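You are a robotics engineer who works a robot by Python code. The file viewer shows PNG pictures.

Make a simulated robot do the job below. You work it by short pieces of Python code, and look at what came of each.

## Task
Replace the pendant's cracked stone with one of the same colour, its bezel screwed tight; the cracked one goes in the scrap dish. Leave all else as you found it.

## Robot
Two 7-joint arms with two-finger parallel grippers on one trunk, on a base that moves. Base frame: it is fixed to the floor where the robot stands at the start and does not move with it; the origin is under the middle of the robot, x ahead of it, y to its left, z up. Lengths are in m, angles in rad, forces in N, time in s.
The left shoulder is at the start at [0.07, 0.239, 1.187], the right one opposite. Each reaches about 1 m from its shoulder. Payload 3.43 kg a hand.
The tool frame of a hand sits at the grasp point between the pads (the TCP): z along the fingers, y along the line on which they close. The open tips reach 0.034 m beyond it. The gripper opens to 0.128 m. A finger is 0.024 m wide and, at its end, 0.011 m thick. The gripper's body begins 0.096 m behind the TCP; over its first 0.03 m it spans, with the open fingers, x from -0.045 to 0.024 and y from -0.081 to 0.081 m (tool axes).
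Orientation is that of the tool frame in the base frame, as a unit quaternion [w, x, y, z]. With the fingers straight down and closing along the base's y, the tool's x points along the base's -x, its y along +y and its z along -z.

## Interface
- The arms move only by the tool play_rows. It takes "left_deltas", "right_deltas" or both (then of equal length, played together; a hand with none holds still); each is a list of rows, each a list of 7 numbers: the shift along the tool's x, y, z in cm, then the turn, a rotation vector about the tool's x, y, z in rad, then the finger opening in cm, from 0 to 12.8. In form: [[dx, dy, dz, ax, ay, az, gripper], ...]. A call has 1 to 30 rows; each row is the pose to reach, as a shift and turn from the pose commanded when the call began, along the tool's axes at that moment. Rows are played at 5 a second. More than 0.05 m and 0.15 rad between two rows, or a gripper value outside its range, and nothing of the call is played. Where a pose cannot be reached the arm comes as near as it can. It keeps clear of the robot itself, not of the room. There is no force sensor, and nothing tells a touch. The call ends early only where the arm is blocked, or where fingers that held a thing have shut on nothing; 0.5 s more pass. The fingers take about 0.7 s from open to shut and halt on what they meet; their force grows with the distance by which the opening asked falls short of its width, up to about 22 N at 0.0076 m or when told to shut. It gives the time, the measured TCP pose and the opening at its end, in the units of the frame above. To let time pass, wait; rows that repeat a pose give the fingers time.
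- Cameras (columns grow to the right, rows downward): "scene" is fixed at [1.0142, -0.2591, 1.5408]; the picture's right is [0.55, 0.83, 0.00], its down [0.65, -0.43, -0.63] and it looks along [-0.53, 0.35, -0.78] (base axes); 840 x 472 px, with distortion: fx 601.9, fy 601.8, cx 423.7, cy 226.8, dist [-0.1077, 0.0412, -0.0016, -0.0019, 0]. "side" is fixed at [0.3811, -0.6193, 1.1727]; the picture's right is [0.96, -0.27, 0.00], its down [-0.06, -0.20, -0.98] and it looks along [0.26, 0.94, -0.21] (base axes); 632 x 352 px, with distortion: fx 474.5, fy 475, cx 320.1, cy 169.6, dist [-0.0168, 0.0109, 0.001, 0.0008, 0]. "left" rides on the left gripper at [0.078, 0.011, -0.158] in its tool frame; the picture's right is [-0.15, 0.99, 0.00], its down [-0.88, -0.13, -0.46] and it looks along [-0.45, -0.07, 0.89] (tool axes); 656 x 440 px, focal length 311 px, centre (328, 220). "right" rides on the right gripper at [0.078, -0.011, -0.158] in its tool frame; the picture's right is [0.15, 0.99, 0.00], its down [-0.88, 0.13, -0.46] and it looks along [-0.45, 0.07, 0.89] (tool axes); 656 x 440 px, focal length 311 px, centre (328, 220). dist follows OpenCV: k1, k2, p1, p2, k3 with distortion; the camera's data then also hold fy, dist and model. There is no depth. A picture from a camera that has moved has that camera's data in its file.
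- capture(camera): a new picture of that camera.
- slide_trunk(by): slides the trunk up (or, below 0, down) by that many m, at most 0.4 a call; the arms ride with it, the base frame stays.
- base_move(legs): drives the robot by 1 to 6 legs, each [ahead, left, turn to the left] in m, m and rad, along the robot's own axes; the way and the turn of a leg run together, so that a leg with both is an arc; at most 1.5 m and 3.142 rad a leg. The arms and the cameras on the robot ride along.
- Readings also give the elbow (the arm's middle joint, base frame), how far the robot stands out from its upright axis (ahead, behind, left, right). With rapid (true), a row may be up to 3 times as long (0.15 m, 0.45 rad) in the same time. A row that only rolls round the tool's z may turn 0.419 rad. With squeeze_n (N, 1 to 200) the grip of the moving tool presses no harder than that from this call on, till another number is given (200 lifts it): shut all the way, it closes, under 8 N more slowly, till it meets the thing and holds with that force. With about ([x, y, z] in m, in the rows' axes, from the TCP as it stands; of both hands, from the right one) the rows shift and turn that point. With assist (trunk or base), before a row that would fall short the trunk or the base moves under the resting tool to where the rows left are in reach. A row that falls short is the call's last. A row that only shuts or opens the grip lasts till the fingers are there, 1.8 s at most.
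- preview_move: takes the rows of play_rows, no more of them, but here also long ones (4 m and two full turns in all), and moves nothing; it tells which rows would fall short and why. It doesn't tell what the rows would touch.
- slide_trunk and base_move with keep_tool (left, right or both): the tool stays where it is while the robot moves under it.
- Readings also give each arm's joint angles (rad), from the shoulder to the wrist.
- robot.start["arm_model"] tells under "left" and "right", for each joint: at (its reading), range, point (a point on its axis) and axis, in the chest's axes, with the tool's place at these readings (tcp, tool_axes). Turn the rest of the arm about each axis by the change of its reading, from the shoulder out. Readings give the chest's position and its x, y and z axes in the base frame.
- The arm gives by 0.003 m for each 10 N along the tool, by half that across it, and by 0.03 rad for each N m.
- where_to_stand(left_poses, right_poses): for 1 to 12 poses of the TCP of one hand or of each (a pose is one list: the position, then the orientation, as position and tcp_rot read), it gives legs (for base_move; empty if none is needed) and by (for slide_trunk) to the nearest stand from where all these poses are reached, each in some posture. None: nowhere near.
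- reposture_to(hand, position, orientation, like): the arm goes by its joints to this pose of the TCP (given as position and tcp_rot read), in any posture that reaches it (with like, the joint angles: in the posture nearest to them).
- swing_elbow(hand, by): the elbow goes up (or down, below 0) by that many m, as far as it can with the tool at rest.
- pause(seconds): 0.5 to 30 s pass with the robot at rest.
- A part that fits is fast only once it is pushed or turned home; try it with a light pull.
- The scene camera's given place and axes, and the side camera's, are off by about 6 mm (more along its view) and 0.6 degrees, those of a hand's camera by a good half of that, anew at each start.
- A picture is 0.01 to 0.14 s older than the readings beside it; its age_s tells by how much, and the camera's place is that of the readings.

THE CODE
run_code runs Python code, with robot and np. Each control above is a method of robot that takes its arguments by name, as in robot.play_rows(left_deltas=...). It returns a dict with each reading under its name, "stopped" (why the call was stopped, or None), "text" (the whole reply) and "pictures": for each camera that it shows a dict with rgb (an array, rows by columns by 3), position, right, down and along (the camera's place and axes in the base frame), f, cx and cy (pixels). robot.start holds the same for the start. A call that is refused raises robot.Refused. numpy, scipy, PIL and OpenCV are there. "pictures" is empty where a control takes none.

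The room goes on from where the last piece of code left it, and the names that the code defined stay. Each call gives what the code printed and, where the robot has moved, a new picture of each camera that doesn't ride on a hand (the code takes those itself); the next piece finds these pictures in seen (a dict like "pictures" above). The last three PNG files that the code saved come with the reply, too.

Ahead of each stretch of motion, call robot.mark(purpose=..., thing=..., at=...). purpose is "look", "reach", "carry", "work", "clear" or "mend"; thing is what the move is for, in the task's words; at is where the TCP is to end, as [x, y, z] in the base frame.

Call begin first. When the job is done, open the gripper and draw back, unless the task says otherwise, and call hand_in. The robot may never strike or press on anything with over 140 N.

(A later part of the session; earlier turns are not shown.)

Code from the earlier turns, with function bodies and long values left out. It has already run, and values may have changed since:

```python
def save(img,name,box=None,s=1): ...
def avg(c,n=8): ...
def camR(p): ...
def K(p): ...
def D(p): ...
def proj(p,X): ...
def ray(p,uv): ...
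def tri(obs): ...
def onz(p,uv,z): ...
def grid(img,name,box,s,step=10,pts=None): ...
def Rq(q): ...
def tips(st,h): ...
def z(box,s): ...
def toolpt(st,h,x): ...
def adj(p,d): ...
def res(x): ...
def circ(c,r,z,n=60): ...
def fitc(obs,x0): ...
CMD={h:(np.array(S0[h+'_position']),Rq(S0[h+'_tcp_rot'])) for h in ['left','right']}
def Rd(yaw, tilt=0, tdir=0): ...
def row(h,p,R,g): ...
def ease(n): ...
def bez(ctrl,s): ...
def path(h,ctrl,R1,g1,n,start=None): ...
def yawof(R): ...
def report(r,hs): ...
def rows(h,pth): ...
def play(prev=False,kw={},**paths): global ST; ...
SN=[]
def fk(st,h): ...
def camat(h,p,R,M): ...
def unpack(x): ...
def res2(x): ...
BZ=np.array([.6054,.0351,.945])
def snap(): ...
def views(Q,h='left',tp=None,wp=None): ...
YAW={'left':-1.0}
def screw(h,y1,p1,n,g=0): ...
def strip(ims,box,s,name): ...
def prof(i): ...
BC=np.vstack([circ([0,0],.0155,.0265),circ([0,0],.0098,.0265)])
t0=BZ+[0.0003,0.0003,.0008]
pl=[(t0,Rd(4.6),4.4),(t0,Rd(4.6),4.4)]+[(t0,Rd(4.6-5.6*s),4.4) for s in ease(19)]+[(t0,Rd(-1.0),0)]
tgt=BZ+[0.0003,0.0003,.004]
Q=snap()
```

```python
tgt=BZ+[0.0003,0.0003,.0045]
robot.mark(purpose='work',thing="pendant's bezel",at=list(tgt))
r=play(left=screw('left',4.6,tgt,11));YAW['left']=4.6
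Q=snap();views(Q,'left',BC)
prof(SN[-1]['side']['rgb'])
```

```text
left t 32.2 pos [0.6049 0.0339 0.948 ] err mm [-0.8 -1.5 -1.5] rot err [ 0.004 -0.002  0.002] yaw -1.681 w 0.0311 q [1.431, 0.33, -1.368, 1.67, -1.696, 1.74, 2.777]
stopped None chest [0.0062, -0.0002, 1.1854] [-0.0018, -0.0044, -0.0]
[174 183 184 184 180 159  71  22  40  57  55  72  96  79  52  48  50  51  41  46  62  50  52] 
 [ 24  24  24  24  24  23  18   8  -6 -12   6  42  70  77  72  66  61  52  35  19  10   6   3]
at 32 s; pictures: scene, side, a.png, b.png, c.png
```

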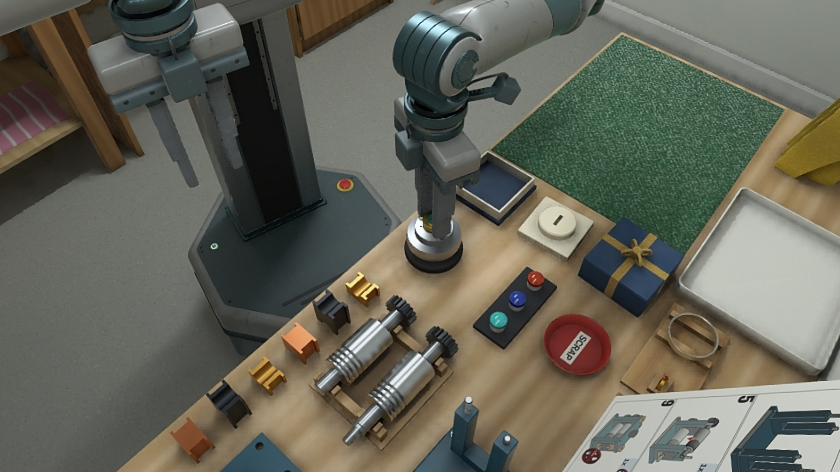

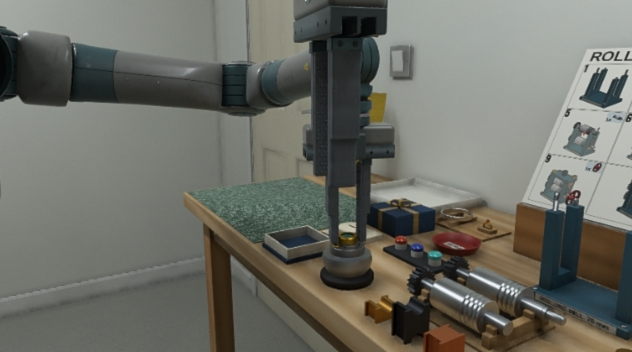

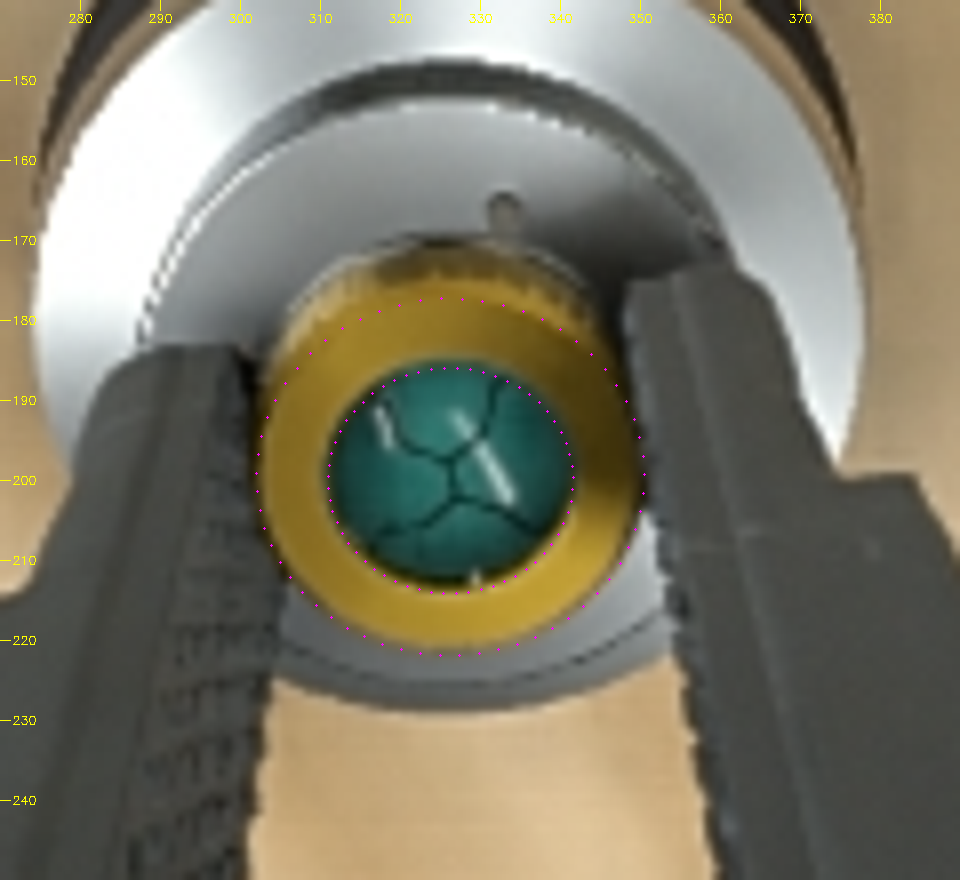

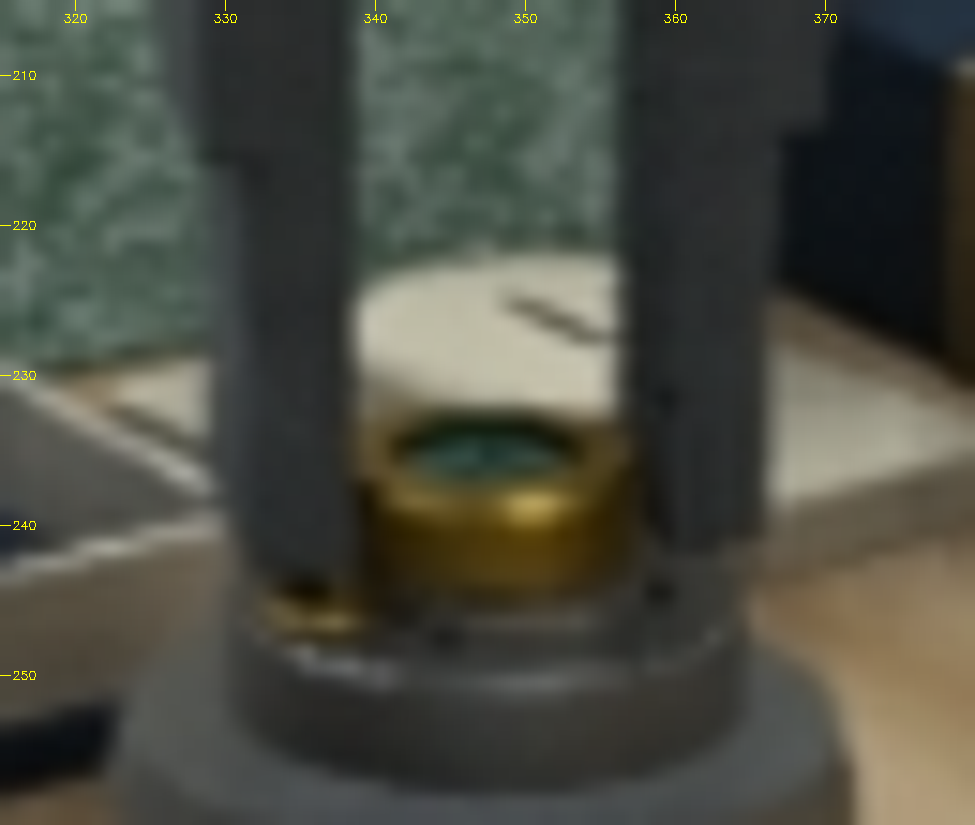

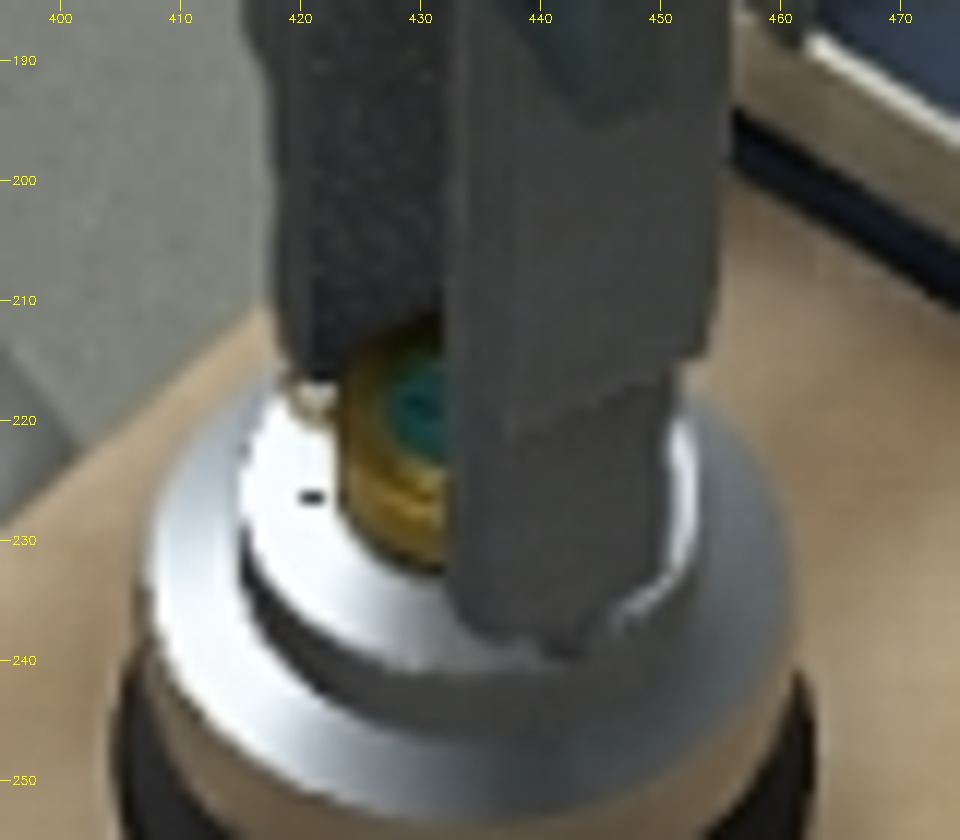

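```python
t0=BZ+[0.0003,0.0003,.0013]
robot.mark(purpose='work',thing="pendant's bezel",at=list(t0))
pl=[(t0,Rd(4.6),4.4),(t0,Rd(4.6),4.4)]+[(t0,Rd(4.6-5.6*s),4.4) for s in ease(19)]+[(t0,Rd(-1.0),0)]
r=play(left=pl);YAW['left']=-1.0
Q=snap();prof(SN[-1]['side']['rgb'])
tgt=BZ+[0.0003,0.0003,.0046]
robot.mark(purpose='work',thing="pendant's bezel",at=list(tgt))
r=play(left=screw('left',4.6-np.pi,tgt,9));YAW['left']=4.6-np.pi
Q=snap();views(Q,'left',BC)
prof(SN[-1]['side']['rgb'])
```

```text
left t 37.4 pos [0.6054 0.0342 0.9476] err mm [-0.3 -1.2  1.3] rot err [-0.003  0.004 -0.002] yaw -1.002 w 0.031 q [1.52, 0.344, -1.497, 1.662, -1.613, 1.628, -2.829]
stopped None chest [0.0054, -0.0012, 1.1858] [-0.0018, -0.0044, -0.0]
[82 78 77 77 78 70 48 38 44 55 56 61 91 78 50 47 49 48 43 43 50 42 43] 
 [  4   4   4   4   4   6   6   0 -10 -16  -6  20  44  51  45  40  36  31  23  14   9   6   4]
left t 39.6 pos [0.6042 0.0354 0.9507] err mm [-1.5  0.   1.1] rot err [0.002 0.004 0.002] yaw 1.460 w 0.031 q [1.494, 0.34, -1.456, 1.663, -1.637, 1.663, -0.368]
stopped None chest [0.0059, -0.0006, 1.1882] [-0.0018, -0.0044, -0.0]
[172 181 183 181 120  48  21  14  37  59  74 102  61  48  50  52  51  33  30  41  48  45  56] 
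 [22 23 24 23 23 21 15  8 10 29 56 74 75 70 67 62 50 30 14  5  2  0 -1]
at 40 s; pictures: scene, side, a.png, b.png, c.png
```

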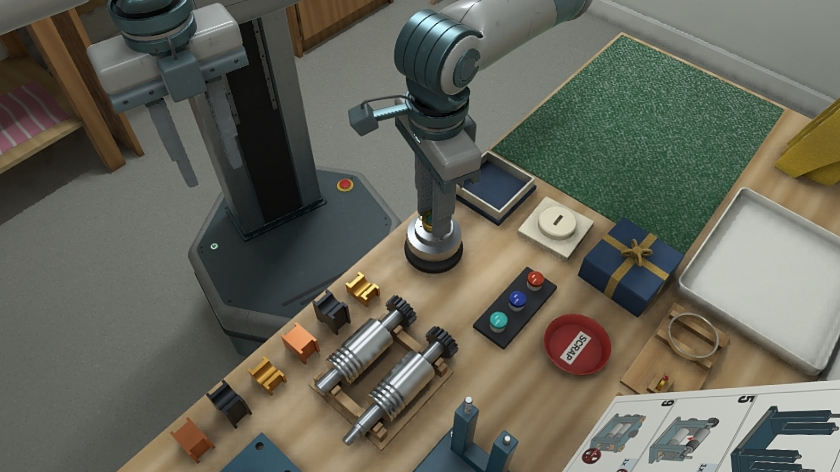

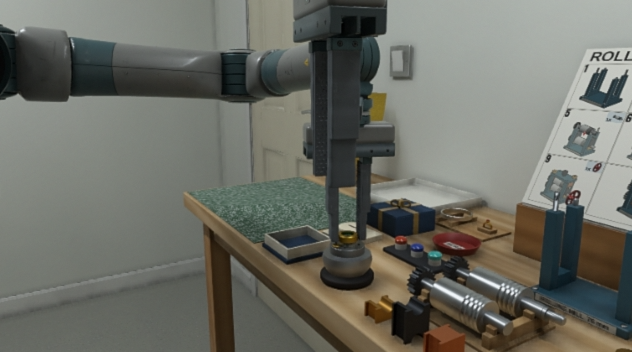

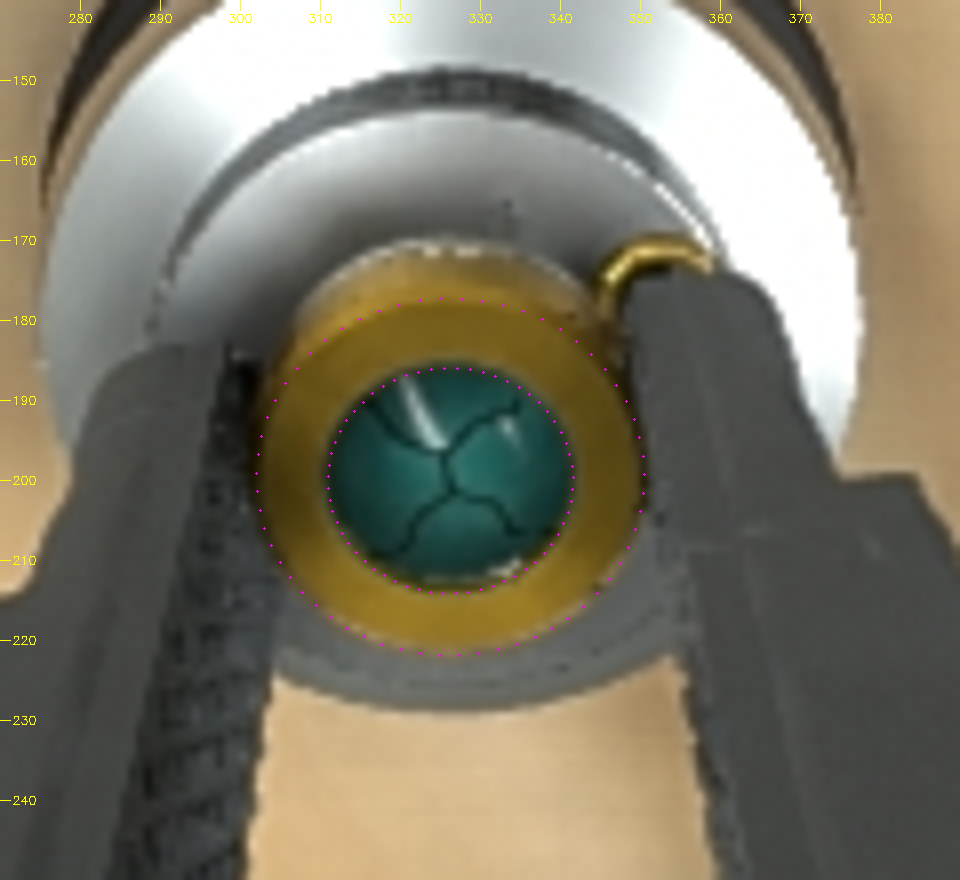

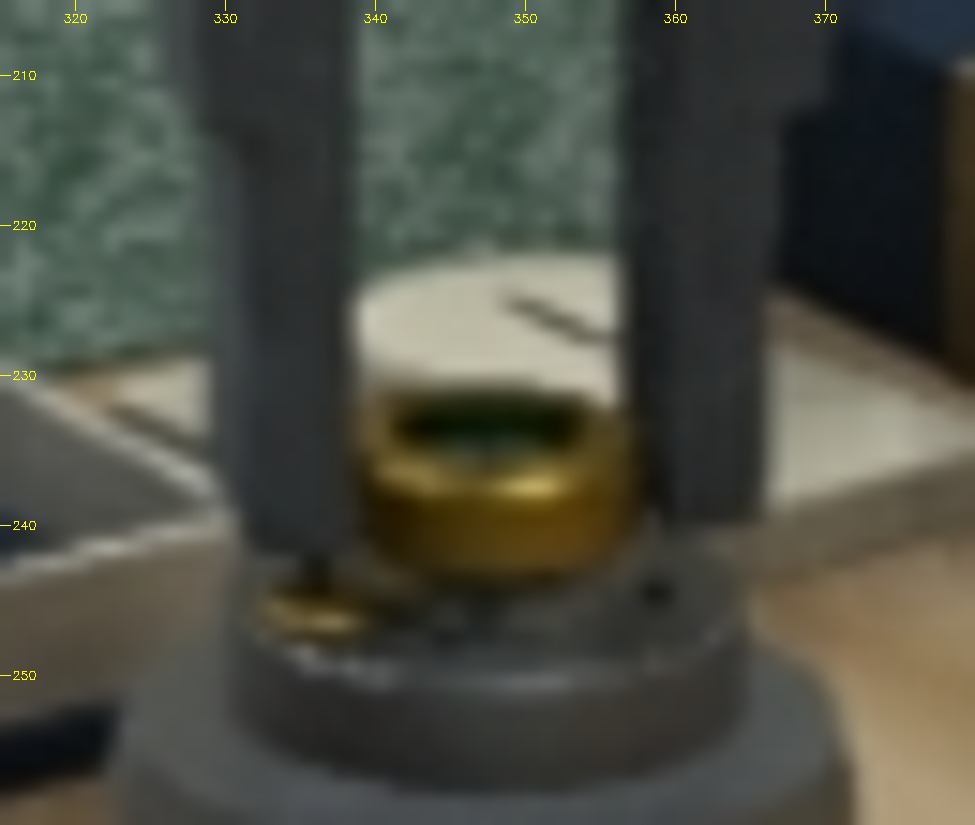

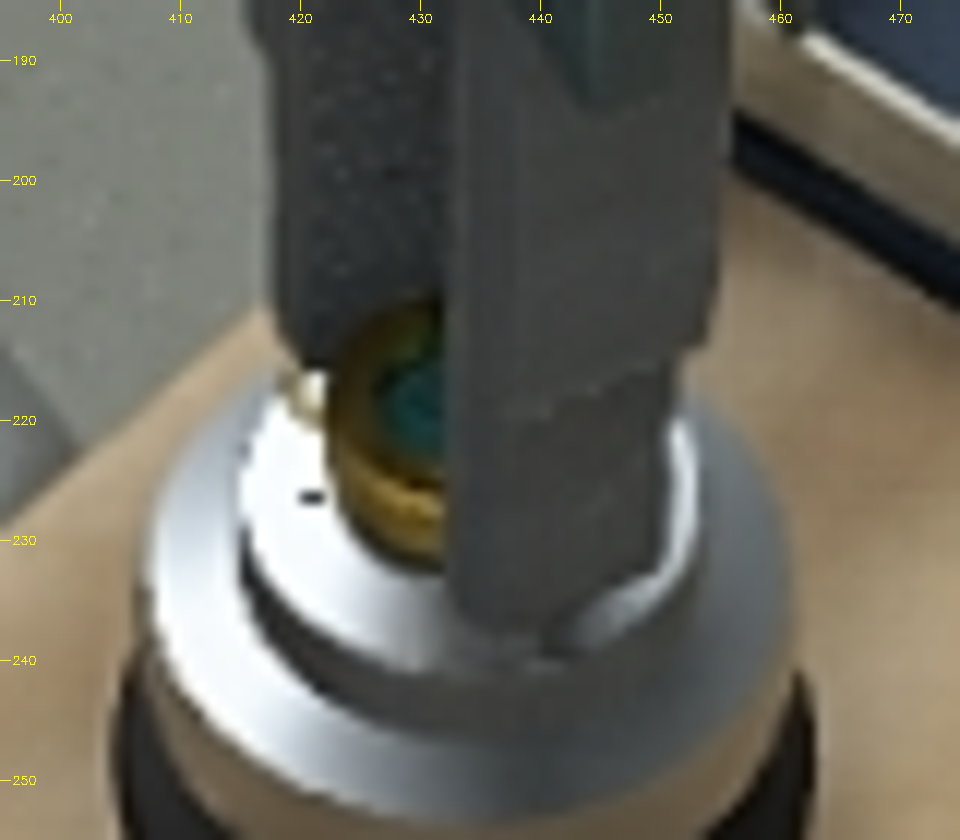

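```python
FREE=len(SN)-1; FREEP=CMD['left'][0].copy()
tgt=FREEP+[0,0,.028]
robot.mark(purpose='carry',thing="pendant's bezel",at=list(tgt))
r=play(left=[(FREEP+[0,0,d],CMD['left'][1],0) for d in (.002,.006,.012,.02,.028)])
Q=snap();views(Q,'left',BC)
```

```text
left t 41.0 pos [0.6036 0.0362 0.9801] err mm [-2.1  0.8  2.5] rot err [ 0.002  0.004 -0.001] yaw 1.458 w 0.031 q [1.532, 0.34, -1.433, 1.663, -1.599, 1.696, -0.367]
stopped None chest [0.0057, -0.0006, 1.1882] [-0.0018, -0.0044, -0.0]
at 41 s; pictures: scene, side, a.png, b.png, c.png
```

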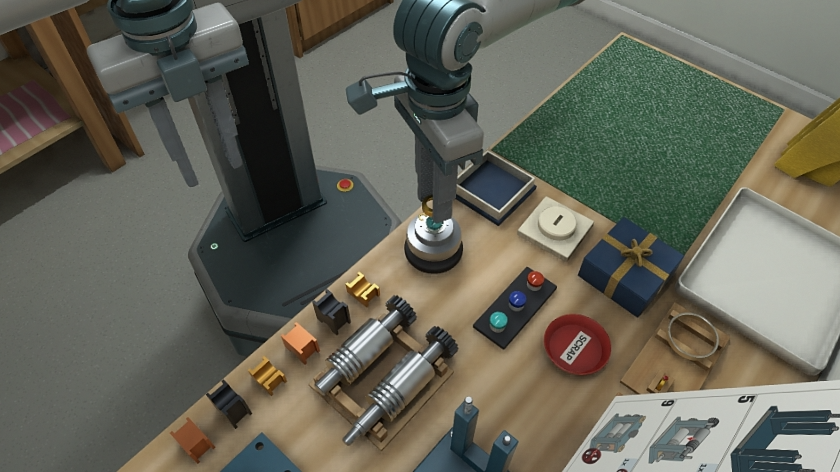

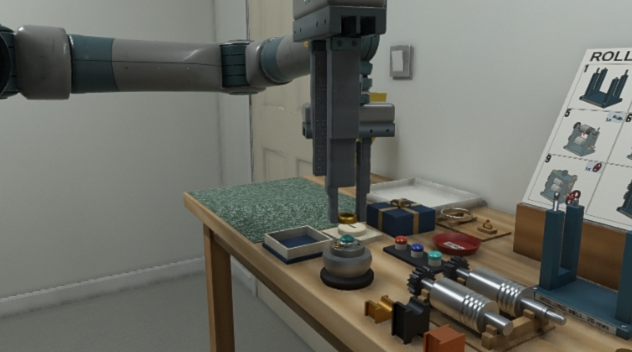

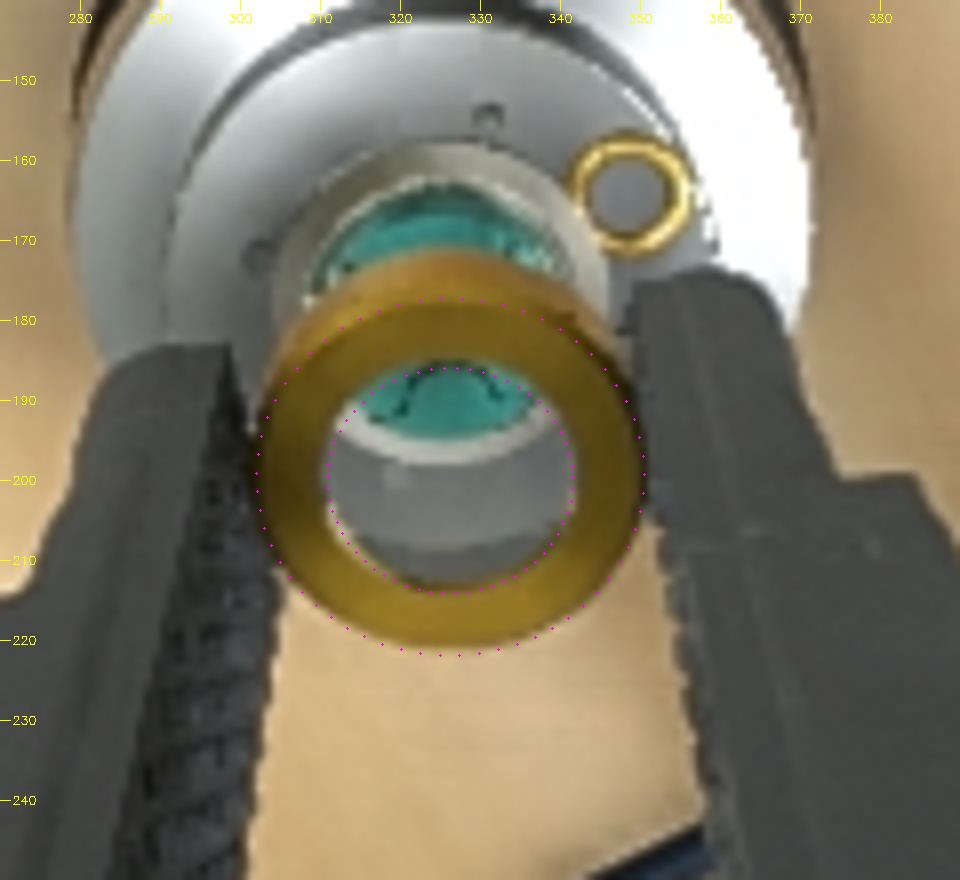

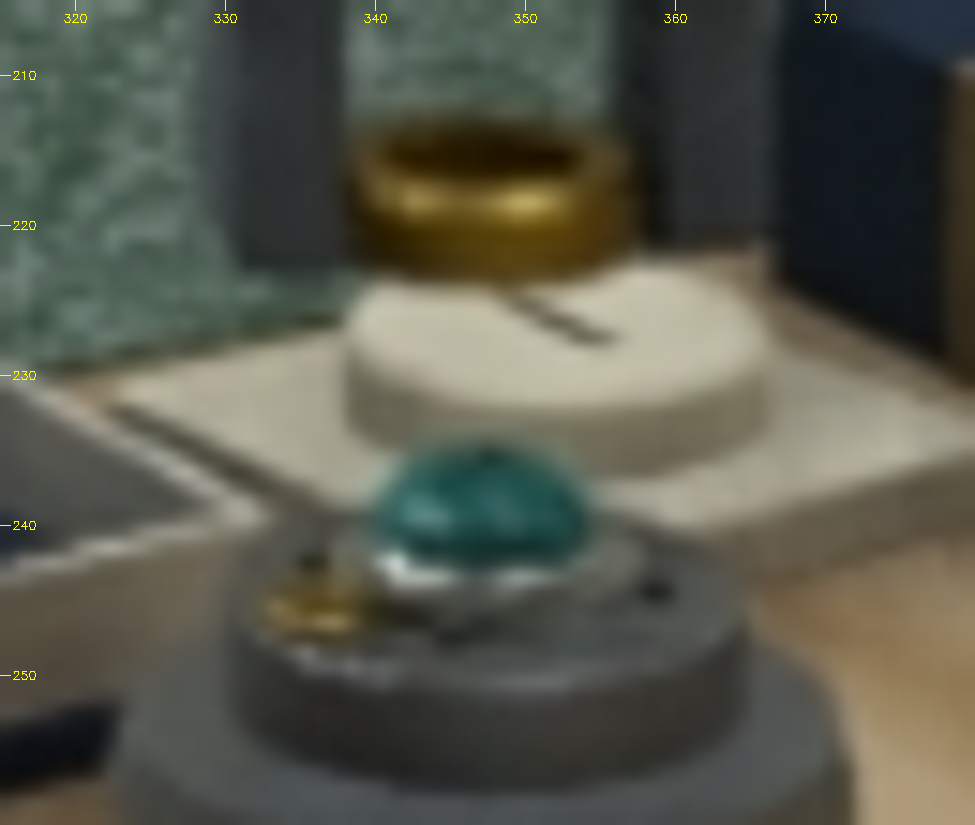

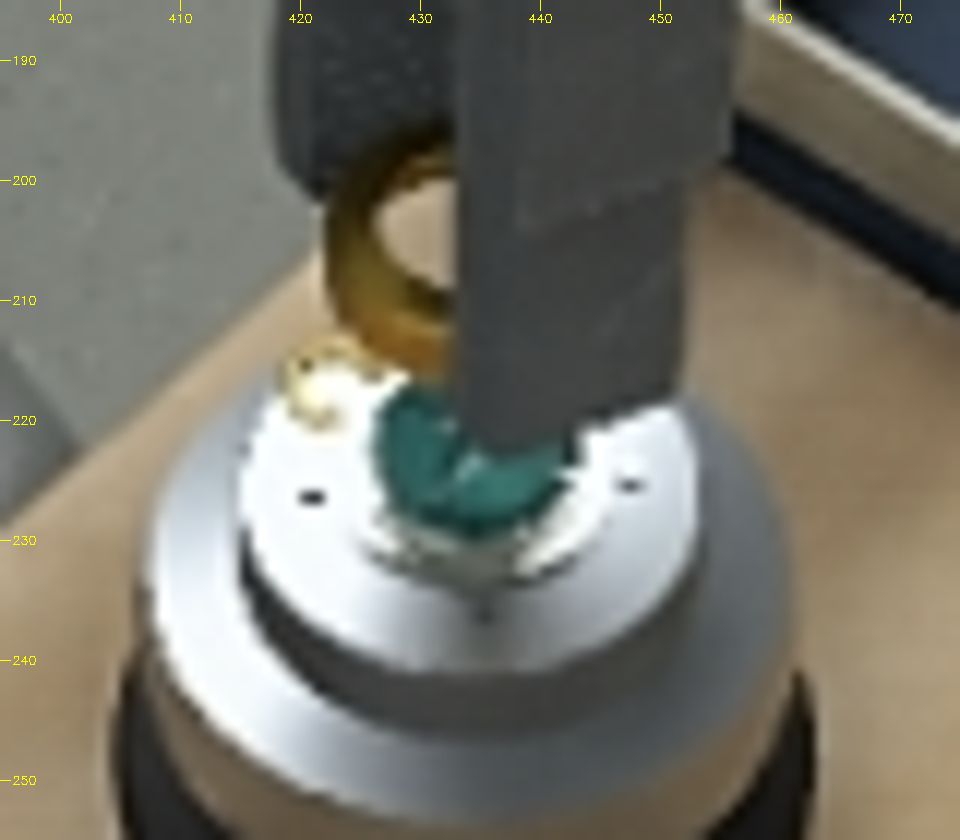

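```python
HOV=len(SN)-1; HOVP=CMD['left'][0].copy()
pl=path('left',[[.60,.06,1.03],[.55,.31,1.04]],Rd(3.1),0,16)
pr=path('right',[[.56,-.12,1.07],[.606,.0345,1.03],[.606,.0345,.963]],Rd(-1.6),3.4,16)
play(True,left=pl,right=pr)
robot.mark(purpose='reach',thing="cracked stone",at=[.605,.035,.9475])
r=play(left=pl,right=pr);YAW['left']=3.1;YAW['right']=-1.6
Q=snap()
pc=np.array([.605,.0349])
wp=np.vstack([circ(pc,.0112,.9155,30),circ(pc,.0127,.912,30),tips(ST,'right')])
views(Q,'right',(wp-ST['right_position'])@Rq(ST['right_tcp_rot']),wp)
```

```text
every row is in reach
left t 45.1 pos [0.5493 0.3099 1.0411] err mm [-0.7 -0.1  1.1] rot err [ 0.002 -0.004 -0.002] yaw 3.098 w 0.031 q [1.606, 0.953, -1.351, 1.957, -1.463, 1.792, 0.972]
right t 45.1 pos [0.6047 0.037  0.9638] err mm [-1.3  2.5  0.8] rot err [-0.    -0.006  0.001] yaw -1.599 w 0.0341 q [1.677, 0.185, -1.677, 1.552, -1.475, 1.484, -0.183]
stopped None chest [0.0047, 0.0022, 1.1849] [-0.0018, -0.0044, -0.0]
at 45 s; pictures: scene, side, a.png, b.png, c.png
```

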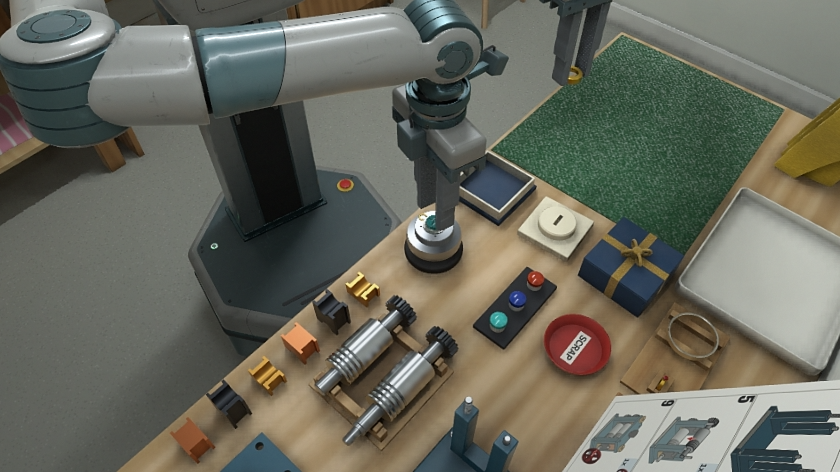

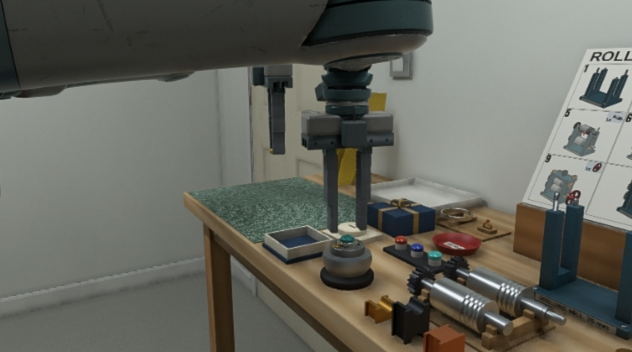

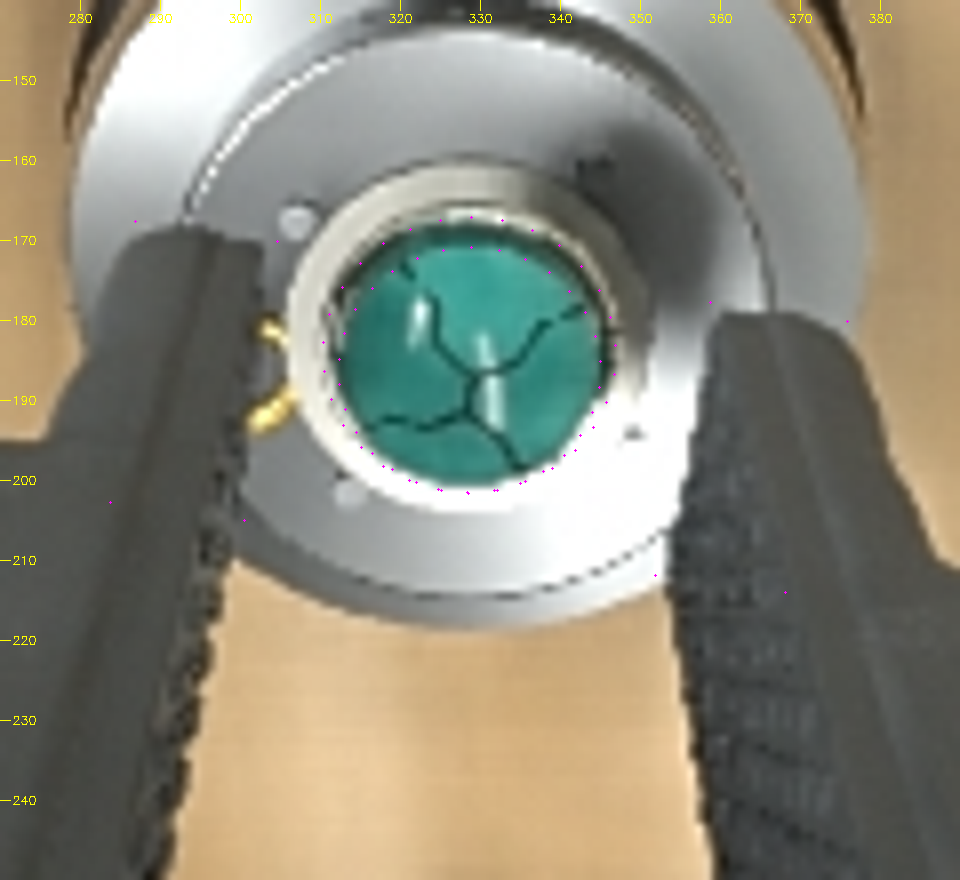

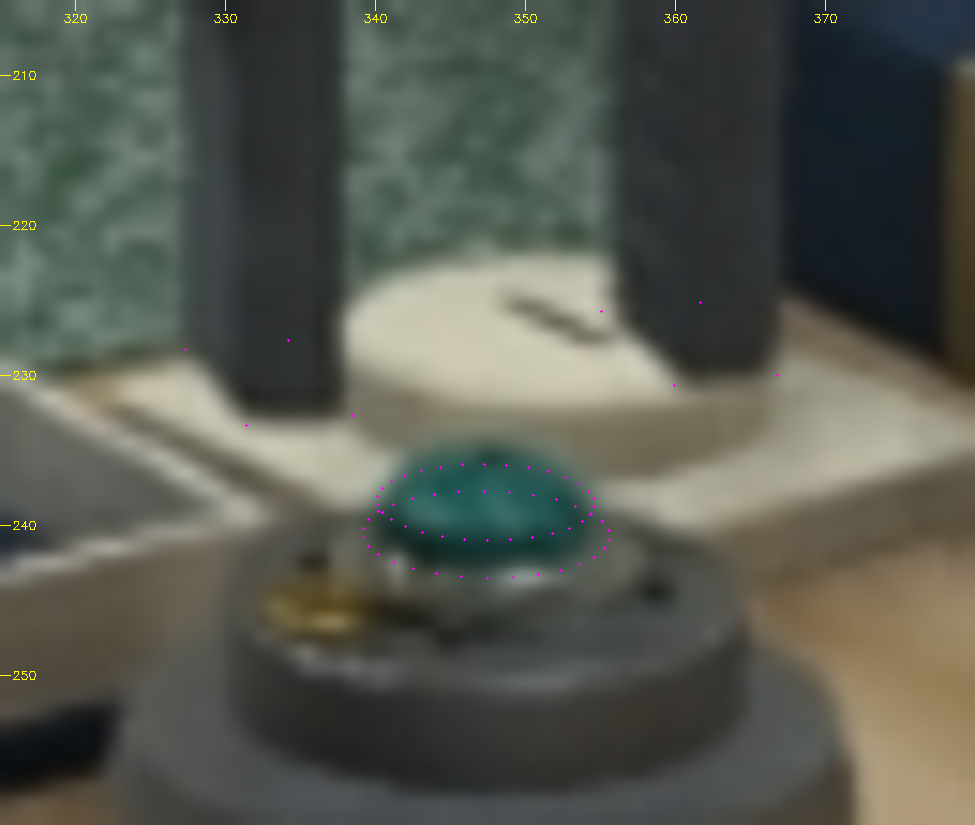

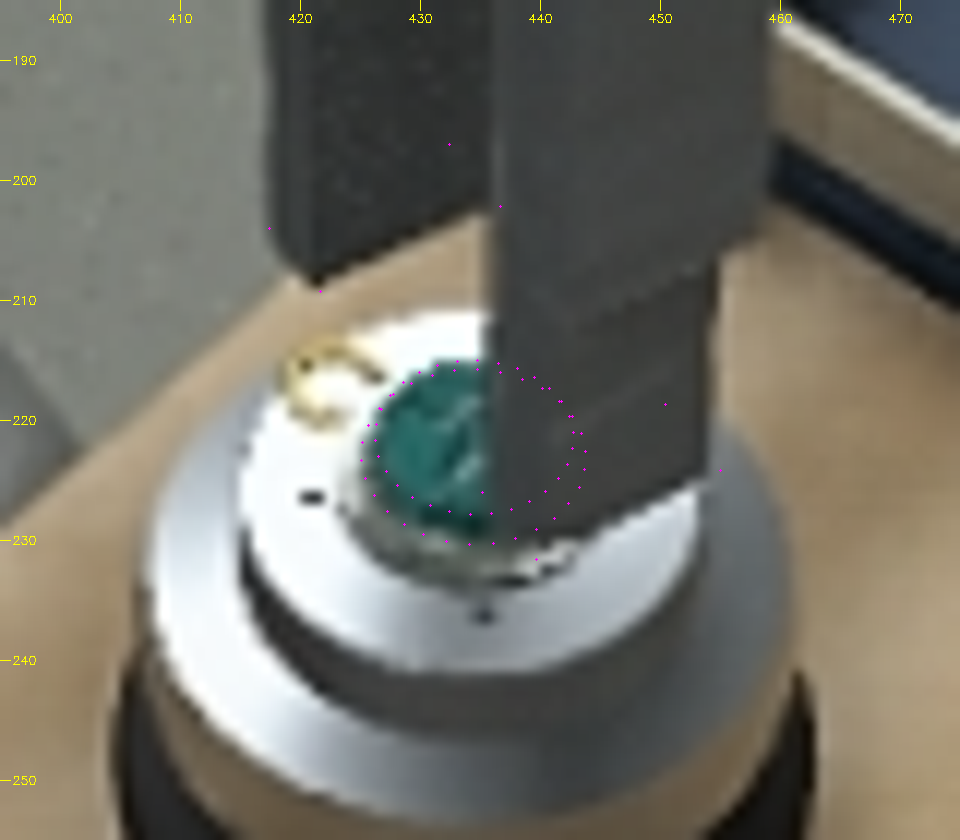

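```python
q=avg('side',10)
def gam(a,g=0.6): return (255*(a/255.)**g).astype(np.uint8)
grid(gam(q['rgb']),'a.png',(330,226,366,252),32,2)
for zz in [.910,.911,.912,.913,.914,.915,.916]:
    print(zz,[round(proj(Q['side'],circ(pc,rr,zz))[:,1].max(),2) for rr in(.0112,.012,.0127)],[round(proj(Q['scene'],circ(pc,rr,zz))[:,1].max(),2) for rr in(.0112,.012,.0127)])
print(q['rgb'][232:248,345:350].mean(1))
print(SN[HOV]['side']['rgb'][232:248,345:350].mean(1))
u,v=proj(Q['left'],[.605,.035,.913])[0];print(u,v)
grid(avg('left',5)['rgb'],'b.png',(int(u)-30,int(v)-25,int(u)+30,int(v)+25),18,10)
grid(gam(q['rgb']),'c.png',(420,244,456,270),32,2)
```

```text
0.91 [np.float64(244.41), np.float64(244.6), np.float64(244.76)] [np.float64(230.35), np.float64(230.81), np.float64(231.22)]
0.911 [np.float64(243.78), np.float64(243.97), np.float64(244.14)] [np.float64(229.89), np.float64(230.36), np.float64(230.76)]
0.912 [np.float64(243.16), np.float64(243.35), np.float64(243.51)] [np.float64(229.43), np.float64(229.9), np.float64(230.31)]
0.913 [np.float64(242.54), np.float64(242.73), np.float64(242.89)] [np.float64(228.97), np.float64(229.44), np.float64(229.85)]
0.914 [np.float64(241.91), np.float64(242.1), np.float64(242.27)] [np.float64(228.51), np.float64(228.98), np.float64(229.39)]
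0.915 [np.float64(241.29), np.float64(241.48), np.float64(241.64)] [np.float64(228.05), np.float64(228.52), np.float64(228.93)]
0.916 [np.float64(240.67), np.float64(240.85), np.float64(241.02)] [np.float64(227.59), np.float64(228.06), np.float64(228.47)]
[[137.8 134.6 113.4]
 [123.6 125.4 106.4]
 [ 90.8 105.   91. ]
 [ 50.8  82.2  74.2]
 [ 37.2  84.6  79.2]
 [ 36.   90.8  86.8]
 [ 41.6  97.2  93.4]
 [ 46.6  97.4  94.4]
 [ 33.2  75.8  72.6]
 [ 19.6  51.6  47.8]
 [ 40.8  61.2  57. ]
 [ 89.   99.   93.4]
 [ 79.   83.8  77.2]
 [ 62.6  66.   60. ]
 [ 49.8  52.6  48.2]
 [ 46.4  49.6  46. ]]
[[130.6 127.2 106.8]
 [117.  118.2 100.2]
 [ 85.6  97.6  84.2]
 [ 46.8  74.   65.2]
 [ 33.4  74.   68.6]
 [ 34.2  82.2  78.4]
 [ 40.8  89.8  86.4]
 [ 44.8  90.2  86.8]
 [ 32.   71.6  68.8]
 [ 21.   52.   49.2]
 [ 45.6  65.8  62. ]
 [100.  109.6 105. ]
 [ 85.2  89.6  83.2]
 [ 67.2  70.4  63.8]
 [ 51.8  55.2  49.6]
 [ 48.8  51.6  47.6]]
658.8889194854742 20.995273622629725
at 45 s; pictures: a.png, b.png, c.png
```

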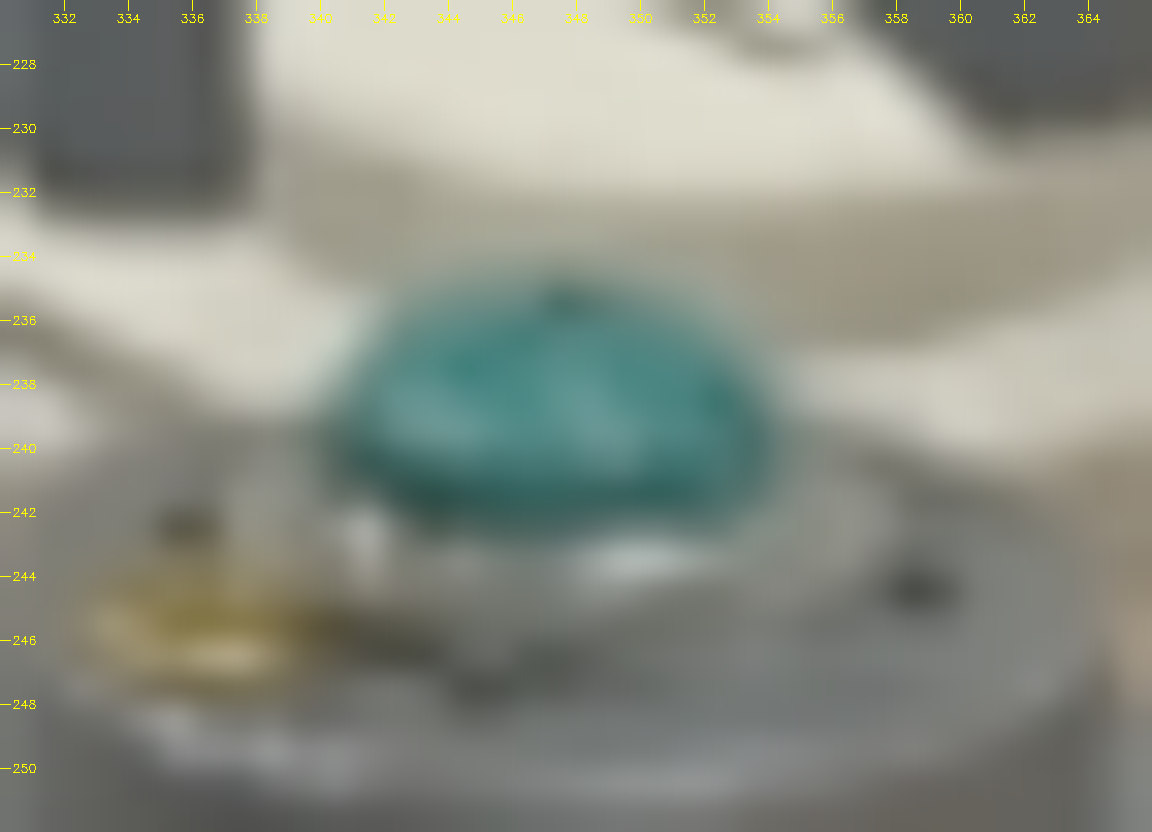

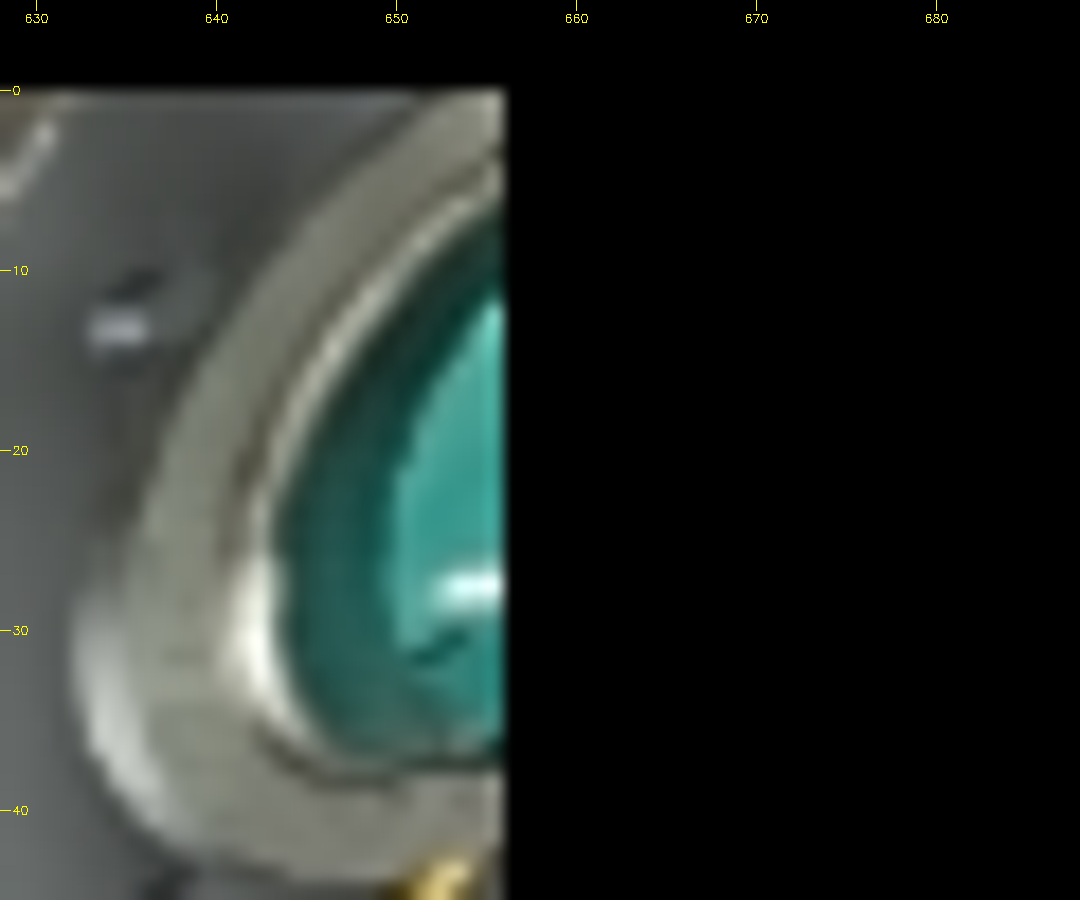

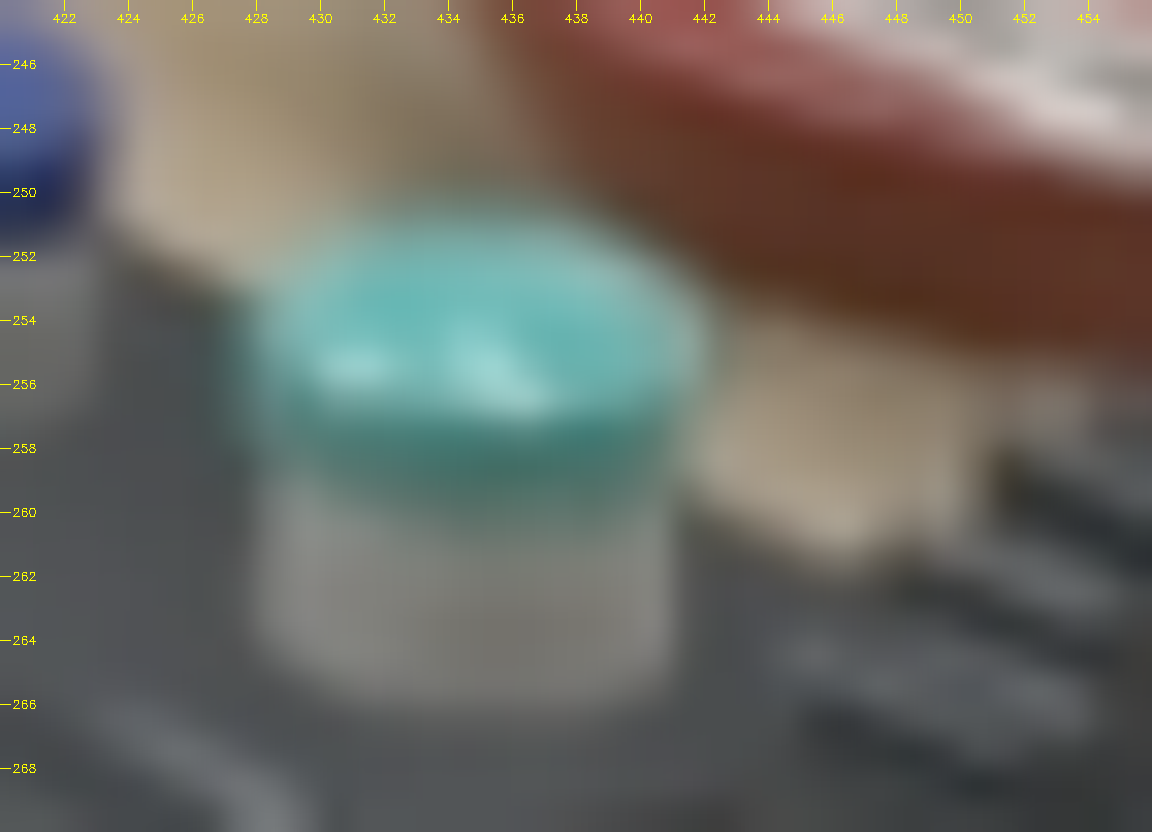

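```python
RH=len(SN)-1
SP=np.array([.6063,.0329,.9463])
robot.mark(purpose='reach',thing="cracked stone",at=[.605,.035,.9471])
r=play(right=path('right',[SP],Rd(-1.6),3.0,4))
Q=snap()
wp=np.vstack([circ(pc,.0112,.916,30),tips(ST,'right')])
SC=circ([0,0],.0112,.031,30)
views(Q,'right',SC,wp)
grid(gam(Q['side']['rgb']),'b.png',(330,226,366,252),32,2,proj(Q['side'],tips(ST,'right')))
grid(gam(Q['left']['rgb']),'c.png',(606,0,656,60),16,10)
```

```text
right t 46.3 pos [0.6072 0.0343 0.9479] err mm [0.9 1.4 1.6] rot err [-0.003 -0.006  0.001] yaw -1.599 w 0.0313 q [1.656, 0.188, -1.691, 1.55, -1.494, 1.468, -0.188]
stopped None chest [0.0048, 0.0021, 1.1849] [-0.0018, -0.0044, -0.0]
at 46 s; pictures: scene, side, a.png, b.png, c.png
```

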